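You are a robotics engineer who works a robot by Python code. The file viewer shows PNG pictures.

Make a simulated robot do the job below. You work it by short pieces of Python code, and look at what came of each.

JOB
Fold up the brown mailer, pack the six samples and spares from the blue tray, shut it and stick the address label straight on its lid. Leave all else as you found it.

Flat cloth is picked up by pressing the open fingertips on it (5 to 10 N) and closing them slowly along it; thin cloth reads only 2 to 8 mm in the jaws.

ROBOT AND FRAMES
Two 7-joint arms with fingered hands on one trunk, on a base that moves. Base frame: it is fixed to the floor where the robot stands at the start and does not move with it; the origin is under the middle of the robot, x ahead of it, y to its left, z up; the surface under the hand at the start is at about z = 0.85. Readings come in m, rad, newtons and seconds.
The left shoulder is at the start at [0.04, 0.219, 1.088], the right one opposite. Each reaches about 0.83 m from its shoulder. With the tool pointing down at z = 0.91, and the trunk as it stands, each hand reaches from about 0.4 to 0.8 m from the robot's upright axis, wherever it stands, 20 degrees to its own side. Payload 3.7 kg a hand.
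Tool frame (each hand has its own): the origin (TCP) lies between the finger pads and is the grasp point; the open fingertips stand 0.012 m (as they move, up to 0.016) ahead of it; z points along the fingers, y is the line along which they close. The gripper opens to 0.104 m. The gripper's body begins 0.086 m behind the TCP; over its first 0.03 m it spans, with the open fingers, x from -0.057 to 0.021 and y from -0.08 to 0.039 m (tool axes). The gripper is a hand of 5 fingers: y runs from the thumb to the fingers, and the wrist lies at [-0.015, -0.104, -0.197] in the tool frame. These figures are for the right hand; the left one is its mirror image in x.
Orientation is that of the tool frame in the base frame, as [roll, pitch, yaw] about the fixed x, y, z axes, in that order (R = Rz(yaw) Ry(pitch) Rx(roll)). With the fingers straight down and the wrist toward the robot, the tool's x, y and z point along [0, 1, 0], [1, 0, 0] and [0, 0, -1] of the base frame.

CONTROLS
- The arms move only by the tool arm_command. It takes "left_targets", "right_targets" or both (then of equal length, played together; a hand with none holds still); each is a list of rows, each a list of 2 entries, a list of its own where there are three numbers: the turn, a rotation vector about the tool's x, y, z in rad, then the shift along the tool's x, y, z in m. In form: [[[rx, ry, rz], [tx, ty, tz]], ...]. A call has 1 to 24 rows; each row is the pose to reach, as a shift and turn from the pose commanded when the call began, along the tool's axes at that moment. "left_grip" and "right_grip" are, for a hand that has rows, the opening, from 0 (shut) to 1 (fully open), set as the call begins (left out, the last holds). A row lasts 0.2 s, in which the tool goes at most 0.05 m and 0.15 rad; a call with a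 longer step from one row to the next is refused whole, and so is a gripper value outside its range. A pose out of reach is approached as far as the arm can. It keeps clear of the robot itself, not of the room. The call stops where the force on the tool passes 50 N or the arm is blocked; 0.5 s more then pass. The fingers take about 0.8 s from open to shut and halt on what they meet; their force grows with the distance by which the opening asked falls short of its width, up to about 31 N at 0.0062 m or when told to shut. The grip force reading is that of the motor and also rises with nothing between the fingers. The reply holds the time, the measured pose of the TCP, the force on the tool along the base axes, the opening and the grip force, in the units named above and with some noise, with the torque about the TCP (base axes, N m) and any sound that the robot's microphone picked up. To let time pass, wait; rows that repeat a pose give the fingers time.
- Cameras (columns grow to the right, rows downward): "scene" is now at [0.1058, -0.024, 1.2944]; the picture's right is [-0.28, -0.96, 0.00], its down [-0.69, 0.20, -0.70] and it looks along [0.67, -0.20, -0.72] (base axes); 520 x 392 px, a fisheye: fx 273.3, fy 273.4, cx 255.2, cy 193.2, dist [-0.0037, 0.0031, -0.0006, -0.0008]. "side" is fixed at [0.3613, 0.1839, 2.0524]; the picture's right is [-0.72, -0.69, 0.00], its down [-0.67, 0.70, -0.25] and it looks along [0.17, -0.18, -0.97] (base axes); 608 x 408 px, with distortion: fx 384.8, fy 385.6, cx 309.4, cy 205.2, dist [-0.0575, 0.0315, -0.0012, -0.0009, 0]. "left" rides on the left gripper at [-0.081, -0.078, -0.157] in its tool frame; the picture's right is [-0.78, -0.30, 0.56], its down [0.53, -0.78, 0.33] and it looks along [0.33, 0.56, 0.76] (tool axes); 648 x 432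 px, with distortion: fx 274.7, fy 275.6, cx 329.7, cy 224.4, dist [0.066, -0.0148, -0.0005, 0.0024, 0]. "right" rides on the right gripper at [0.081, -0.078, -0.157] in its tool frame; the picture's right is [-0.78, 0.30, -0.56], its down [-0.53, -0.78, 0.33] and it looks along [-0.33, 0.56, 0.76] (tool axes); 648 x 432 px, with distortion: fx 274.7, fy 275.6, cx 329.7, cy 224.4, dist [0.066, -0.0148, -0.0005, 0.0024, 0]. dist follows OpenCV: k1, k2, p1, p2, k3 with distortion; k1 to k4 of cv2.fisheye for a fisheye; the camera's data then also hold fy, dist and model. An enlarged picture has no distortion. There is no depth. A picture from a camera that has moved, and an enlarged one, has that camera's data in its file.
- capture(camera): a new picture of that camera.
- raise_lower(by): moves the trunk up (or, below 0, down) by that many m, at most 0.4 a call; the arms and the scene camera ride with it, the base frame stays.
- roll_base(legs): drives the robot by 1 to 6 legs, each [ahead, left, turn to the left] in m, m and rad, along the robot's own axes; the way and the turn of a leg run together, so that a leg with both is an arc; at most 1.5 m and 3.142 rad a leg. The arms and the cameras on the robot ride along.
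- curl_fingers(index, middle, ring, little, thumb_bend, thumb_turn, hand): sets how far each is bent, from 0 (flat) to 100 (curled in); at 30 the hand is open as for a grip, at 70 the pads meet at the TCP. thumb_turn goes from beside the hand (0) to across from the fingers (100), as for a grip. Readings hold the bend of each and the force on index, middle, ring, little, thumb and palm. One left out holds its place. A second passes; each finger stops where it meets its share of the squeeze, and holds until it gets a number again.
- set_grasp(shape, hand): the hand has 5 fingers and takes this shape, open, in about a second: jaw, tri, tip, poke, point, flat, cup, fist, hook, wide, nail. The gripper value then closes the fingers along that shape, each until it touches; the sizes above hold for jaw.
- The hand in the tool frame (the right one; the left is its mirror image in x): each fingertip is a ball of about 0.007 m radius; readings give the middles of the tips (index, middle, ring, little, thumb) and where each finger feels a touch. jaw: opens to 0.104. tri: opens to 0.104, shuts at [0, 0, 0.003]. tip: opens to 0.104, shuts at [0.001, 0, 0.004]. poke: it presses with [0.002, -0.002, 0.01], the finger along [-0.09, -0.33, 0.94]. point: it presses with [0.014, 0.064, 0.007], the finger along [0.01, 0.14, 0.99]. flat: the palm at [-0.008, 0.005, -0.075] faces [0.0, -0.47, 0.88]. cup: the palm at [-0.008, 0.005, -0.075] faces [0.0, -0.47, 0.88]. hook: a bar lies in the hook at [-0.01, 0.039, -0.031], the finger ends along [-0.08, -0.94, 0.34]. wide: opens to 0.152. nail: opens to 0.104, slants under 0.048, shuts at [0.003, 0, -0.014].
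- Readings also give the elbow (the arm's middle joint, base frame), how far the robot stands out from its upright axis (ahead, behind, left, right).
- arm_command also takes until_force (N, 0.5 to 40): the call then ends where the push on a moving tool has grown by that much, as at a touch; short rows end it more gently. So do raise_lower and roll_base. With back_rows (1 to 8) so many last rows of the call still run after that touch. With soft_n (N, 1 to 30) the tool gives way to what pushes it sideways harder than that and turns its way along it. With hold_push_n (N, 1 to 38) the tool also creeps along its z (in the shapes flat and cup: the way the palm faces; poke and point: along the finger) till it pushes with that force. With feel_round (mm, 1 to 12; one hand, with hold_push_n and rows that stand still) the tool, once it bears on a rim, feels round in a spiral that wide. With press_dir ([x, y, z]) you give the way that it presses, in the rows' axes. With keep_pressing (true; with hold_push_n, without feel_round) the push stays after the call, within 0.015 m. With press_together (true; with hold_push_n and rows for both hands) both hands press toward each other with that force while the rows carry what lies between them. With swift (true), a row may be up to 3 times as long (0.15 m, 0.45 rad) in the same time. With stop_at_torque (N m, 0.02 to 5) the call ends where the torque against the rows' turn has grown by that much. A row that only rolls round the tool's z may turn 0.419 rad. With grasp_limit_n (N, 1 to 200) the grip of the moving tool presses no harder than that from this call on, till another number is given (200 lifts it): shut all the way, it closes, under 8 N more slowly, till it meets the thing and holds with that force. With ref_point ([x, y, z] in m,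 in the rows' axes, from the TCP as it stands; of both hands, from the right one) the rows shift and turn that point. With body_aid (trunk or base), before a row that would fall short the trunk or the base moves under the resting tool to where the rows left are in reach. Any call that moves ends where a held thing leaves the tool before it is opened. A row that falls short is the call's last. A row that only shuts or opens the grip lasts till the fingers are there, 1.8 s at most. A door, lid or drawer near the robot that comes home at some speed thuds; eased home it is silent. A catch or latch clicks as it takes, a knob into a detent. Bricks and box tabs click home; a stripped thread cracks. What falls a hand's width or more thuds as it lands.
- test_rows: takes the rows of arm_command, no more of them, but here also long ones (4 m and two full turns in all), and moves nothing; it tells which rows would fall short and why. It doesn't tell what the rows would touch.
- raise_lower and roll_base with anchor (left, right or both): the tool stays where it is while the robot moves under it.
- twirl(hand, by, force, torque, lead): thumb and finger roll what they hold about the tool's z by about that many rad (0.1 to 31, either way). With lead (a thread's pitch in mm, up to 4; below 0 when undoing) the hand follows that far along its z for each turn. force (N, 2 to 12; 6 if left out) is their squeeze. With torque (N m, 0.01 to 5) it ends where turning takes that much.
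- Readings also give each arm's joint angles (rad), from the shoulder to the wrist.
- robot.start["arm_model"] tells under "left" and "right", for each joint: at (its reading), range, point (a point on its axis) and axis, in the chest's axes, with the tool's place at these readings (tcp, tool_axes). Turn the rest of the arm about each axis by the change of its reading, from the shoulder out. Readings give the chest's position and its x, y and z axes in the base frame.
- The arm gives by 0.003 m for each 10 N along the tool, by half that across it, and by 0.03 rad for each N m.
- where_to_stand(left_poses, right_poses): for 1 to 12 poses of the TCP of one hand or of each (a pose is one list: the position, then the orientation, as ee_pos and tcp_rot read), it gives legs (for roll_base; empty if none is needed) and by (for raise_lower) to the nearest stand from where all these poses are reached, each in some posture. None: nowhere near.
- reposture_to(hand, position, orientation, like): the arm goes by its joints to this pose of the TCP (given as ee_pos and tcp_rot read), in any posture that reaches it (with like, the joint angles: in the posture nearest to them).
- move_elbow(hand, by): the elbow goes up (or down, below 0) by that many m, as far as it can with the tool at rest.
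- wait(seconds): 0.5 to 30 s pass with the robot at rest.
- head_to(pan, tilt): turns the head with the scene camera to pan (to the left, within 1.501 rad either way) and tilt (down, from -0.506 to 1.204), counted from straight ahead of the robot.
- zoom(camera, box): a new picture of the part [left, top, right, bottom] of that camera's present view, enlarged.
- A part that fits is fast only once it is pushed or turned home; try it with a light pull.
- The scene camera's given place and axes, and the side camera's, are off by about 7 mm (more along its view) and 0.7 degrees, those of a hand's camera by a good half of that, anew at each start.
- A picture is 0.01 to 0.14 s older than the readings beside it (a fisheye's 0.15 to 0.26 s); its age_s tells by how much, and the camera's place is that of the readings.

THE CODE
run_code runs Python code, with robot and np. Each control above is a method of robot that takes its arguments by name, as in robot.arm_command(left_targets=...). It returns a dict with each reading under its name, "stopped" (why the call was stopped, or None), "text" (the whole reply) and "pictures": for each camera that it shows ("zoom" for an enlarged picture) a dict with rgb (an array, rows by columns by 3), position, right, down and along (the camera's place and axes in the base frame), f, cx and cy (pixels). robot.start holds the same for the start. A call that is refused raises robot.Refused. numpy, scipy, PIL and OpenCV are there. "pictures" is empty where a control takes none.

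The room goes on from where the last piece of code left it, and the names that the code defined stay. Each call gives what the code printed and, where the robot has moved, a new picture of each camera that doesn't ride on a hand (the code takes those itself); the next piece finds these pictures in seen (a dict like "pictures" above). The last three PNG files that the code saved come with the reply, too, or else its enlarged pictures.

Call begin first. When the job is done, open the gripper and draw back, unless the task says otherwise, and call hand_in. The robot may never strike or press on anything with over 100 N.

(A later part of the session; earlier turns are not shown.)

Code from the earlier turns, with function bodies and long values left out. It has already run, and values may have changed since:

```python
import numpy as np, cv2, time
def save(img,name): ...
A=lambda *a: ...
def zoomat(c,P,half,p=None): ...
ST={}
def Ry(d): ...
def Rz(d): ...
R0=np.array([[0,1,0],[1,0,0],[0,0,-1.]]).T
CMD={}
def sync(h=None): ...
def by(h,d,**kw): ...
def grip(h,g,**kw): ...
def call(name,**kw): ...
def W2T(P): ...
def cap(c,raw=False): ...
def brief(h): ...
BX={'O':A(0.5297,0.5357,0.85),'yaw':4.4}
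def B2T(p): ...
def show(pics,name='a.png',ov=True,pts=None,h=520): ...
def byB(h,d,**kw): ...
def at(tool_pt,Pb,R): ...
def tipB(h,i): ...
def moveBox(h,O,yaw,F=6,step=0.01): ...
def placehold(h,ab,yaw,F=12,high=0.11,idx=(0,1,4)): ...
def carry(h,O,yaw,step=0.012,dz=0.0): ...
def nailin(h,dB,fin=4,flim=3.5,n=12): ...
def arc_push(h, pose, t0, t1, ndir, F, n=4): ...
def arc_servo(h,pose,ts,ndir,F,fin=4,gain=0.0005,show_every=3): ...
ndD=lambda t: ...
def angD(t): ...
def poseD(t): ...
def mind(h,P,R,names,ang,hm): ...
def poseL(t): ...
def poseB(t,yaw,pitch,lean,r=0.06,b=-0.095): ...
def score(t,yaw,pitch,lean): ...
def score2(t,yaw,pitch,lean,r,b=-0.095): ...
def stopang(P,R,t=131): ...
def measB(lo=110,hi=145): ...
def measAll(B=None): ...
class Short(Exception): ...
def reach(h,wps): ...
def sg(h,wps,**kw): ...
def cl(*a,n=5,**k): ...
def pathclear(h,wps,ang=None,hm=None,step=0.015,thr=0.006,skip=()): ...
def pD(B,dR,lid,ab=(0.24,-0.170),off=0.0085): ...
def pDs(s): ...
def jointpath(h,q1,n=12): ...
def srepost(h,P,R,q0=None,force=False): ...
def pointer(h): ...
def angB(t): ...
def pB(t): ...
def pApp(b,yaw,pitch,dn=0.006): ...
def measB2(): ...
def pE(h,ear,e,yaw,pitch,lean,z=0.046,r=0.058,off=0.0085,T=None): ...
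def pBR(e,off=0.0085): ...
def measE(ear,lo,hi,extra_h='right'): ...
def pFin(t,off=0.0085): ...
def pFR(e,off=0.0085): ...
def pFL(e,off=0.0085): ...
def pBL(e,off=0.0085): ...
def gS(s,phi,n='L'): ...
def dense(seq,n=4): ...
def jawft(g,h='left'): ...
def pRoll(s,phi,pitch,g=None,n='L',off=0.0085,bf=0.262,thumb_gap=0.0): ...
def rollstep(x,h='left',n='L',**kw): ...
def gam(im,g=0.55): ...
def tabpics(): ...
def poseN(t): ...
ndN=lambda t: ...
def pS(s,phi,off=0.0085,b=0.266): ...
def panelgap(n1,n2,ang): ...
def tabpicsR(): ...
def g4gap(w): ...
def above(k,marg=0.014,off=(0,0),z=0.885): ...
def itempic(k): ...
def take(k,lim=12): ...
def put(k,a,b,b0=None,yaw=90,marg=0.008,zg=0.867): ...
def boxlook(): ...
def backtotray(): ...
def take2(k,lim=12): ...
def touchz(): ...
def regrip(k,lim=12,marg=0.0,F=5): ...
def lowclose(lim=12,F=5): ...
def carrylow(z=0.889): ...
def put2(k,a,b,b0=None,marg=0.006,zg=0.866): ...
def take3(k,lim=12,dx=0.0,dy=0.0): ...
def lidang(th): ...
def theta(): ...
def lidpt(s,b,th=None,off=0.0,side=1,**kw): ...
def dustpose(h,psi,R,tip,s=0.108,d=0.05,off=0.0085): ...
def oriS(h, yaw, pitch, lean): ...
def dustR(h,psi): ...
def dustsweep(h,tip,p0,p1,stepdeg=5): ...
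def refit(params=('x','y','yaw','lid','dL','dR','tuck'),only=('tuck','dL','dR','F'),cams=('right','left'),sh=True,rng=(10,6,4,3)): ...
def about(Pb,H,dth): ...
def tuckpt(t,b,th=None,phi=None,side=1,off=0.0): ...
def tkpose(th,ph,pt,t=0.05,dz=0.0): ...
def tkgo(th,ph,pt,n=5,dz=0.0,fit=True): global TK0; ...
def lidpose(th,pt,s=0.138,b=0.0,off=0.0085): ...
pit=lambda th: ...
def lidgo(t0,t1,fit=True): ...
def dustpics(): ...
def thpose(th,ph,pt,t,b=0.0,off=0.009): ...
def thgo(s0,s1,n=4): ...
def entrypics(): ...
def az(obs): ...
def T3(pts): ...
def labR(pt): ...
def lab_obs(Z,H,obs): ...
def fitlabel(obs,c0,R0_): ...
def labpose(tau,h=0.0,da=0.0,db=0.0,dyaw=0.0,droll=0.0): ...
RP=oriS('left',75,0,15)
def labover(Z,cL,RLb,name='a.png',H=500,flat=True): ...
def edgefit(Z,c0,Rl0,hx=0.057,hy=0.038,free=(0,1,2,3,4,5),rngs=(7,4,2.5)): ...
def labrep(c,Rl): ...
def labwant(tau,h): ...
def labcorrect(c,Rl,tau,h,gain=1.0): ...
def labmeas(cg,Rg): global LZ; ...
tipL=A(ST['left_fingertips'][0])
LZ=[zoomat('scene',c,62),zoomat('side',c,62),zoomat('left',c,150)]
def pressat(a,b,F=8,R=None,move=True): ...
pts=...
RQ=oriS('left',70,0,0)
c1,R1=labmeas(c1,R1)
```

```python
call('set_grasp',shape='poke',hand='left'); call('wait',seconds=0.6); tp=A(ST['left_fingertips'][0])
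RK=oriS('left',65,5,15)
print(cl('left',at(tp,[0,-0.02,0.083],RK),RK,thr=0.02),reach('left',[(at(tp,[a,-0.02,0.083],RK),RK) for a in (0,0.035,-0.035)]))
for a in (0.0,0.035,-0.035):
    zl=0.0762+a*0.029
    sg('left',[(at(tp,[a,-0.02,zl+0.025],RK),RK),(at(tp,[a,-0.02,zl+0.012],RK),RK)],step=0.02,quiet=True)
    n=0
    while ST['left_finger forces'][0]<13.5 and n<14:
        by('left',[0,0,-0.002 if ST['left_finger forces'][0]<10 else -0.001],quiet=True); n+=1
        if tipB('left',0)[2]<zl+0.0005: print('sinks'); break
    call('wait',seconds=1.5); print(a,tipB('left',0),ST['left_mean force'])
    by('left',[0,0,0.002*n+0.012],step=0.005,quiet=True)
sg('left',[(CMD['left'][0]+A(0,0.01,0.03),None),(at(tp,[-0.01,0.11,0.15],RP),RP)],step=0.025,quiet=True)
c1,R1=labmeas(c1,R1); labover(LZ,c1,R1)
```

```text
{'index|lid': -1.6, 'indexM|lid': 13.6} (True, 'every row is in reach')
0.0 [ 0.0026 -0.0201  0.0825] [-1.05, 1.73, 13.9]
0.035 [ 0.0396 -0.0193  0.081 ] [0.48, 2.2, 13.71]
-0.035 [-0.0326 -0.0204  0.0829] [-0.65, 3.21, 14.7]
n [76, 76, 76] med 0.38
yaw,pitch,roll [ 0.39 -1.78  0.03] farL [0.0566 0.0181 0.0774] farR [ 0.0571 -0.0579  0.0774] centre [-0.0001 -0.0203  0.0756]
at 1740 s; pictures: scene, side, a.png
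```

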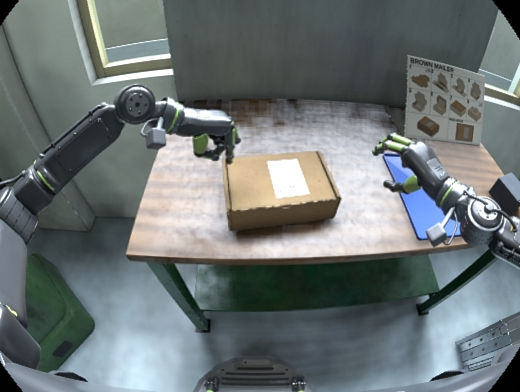

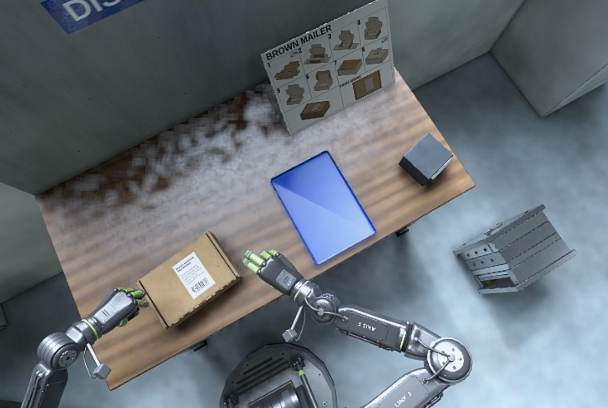

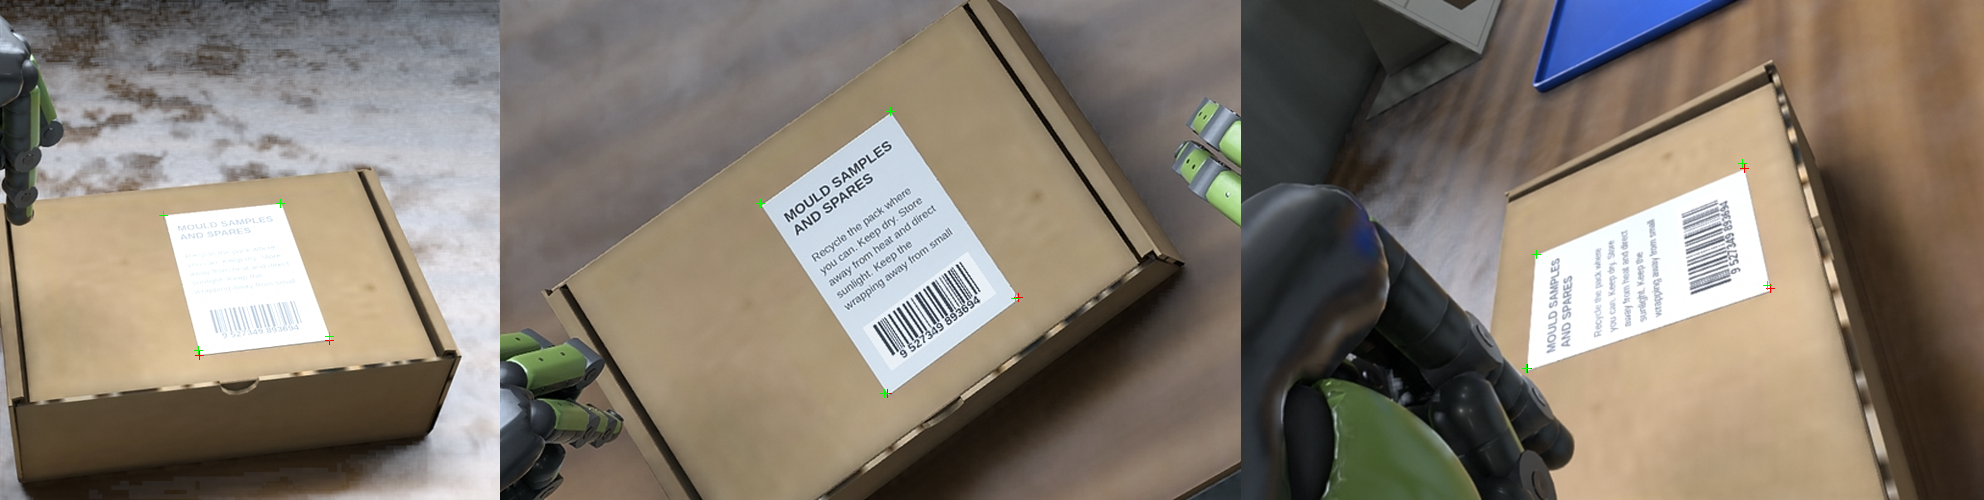

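```python
sg('left',[(A(0.45,0.82,1.07),Rz(-40)@R0)],step=0.03)
call('set_grasp',shape='jaw',hand='left'); grip('left',1.0,quiet=True)
sg('right',[(A(0.45,0.33,1.08),Rz(30)@Ry(-15)@R0)],step=0.03,rstep=0.1)
call('set_grasp',shape='jaw',hand='right'); grip('right',1.0,quiet=True)
call('roll_base',legs=[[-0.15,0,0]]); sync()
call('wait',seconds=25)
c=B2T([0,-0.02,0.07]); Zf=[zoomat('scene',c,55),zoomat('side',c,66)]
cf,Rf=edgefit(Zf,c1,R1); labrep(cf,Rf)
show(Zf,'a.png',ov=False)
s0=robot.start['pictures']['side']['rgb']; s1=cap('side')['rgb']
d=cv2.absdiff(cv2.GaussianBlur(np.ascontiguousarray(s0),(0,0),1),cv2.GaussianBlur(np.ascontiguousarray(s1),(0,0),1))
save(np.hstack([s0,s1,np.clip(d.astype(int)*3,0,255)]),'b.png')
print(brief('left'),brief('right'))
```

```text
L p=[0.454  0.8187 1.0684] f=[ 0.2  0.1 -0.4] gap=0.0000 gf=0.1 ff=[0.0, 0.0, 0.0, 0.1, 0.0, 0.0]
R p=[0.4506 0.3305 1.0802] f=[-0.1  0.3 -0.4] gap=0.0509 gf=0.1 ff=[0.0, 0.1, 0.0, 0.0, 0.0, 0.0]
n [76, 76] med 0.2
yaw,pitch,roll [ 0.45 -1.53 -0.04] farL [0.0558 0.0183 0.0781] farR [ 0.0564 -0.0577  0.0782] centre [-0.0009 -0.0201  0.0766]
L p=[0.3051 0.8193 1.0692] f=[-0.9  0.3 -0.3] gap=0.0961 gf=0.2 ff=[0.0, 0.0, 0.0, 0.1, 0.0, 0.0] R p=[0.3012 0.3314 1.0808] f=[-0.4  0.1  0.7] gap=0.0991 gf=0.0 ff=[0.1, 0.1, 0.0, 0.1, 0.1, 0.0]
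at 1775 s; pictures: scene, side, a.png, b.png
```

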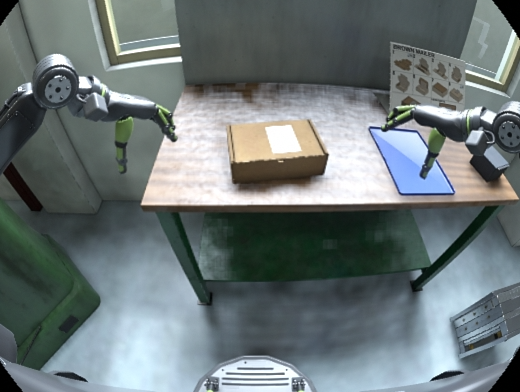

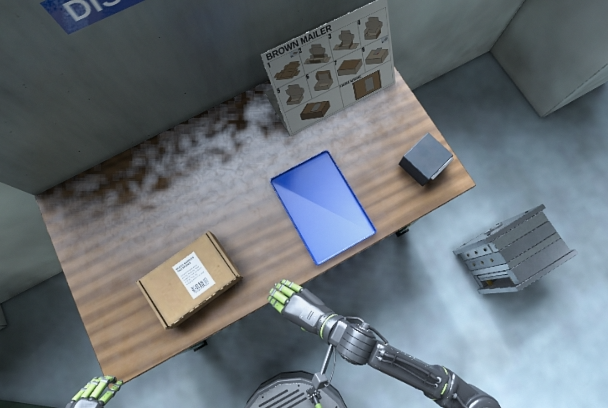

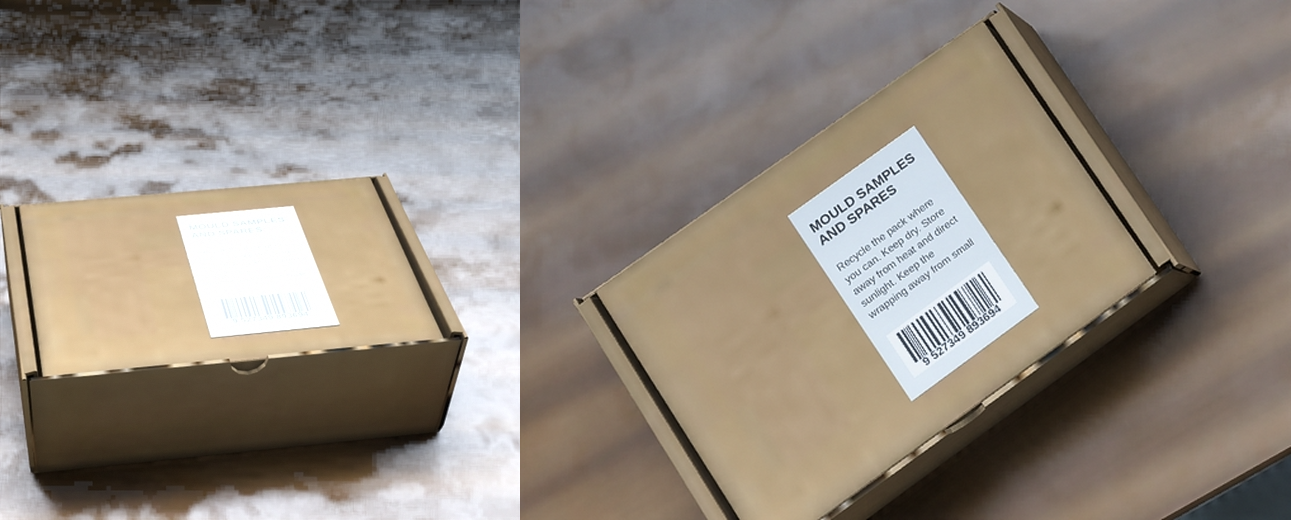

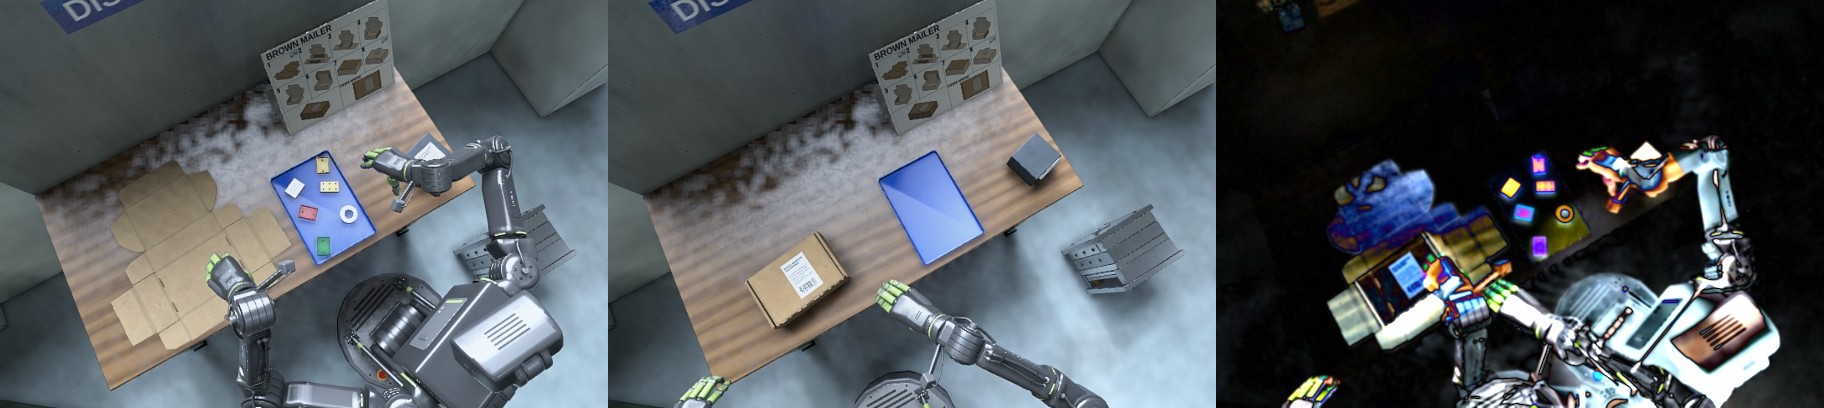

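Request:
hand_in()

```text
Handed in.
```

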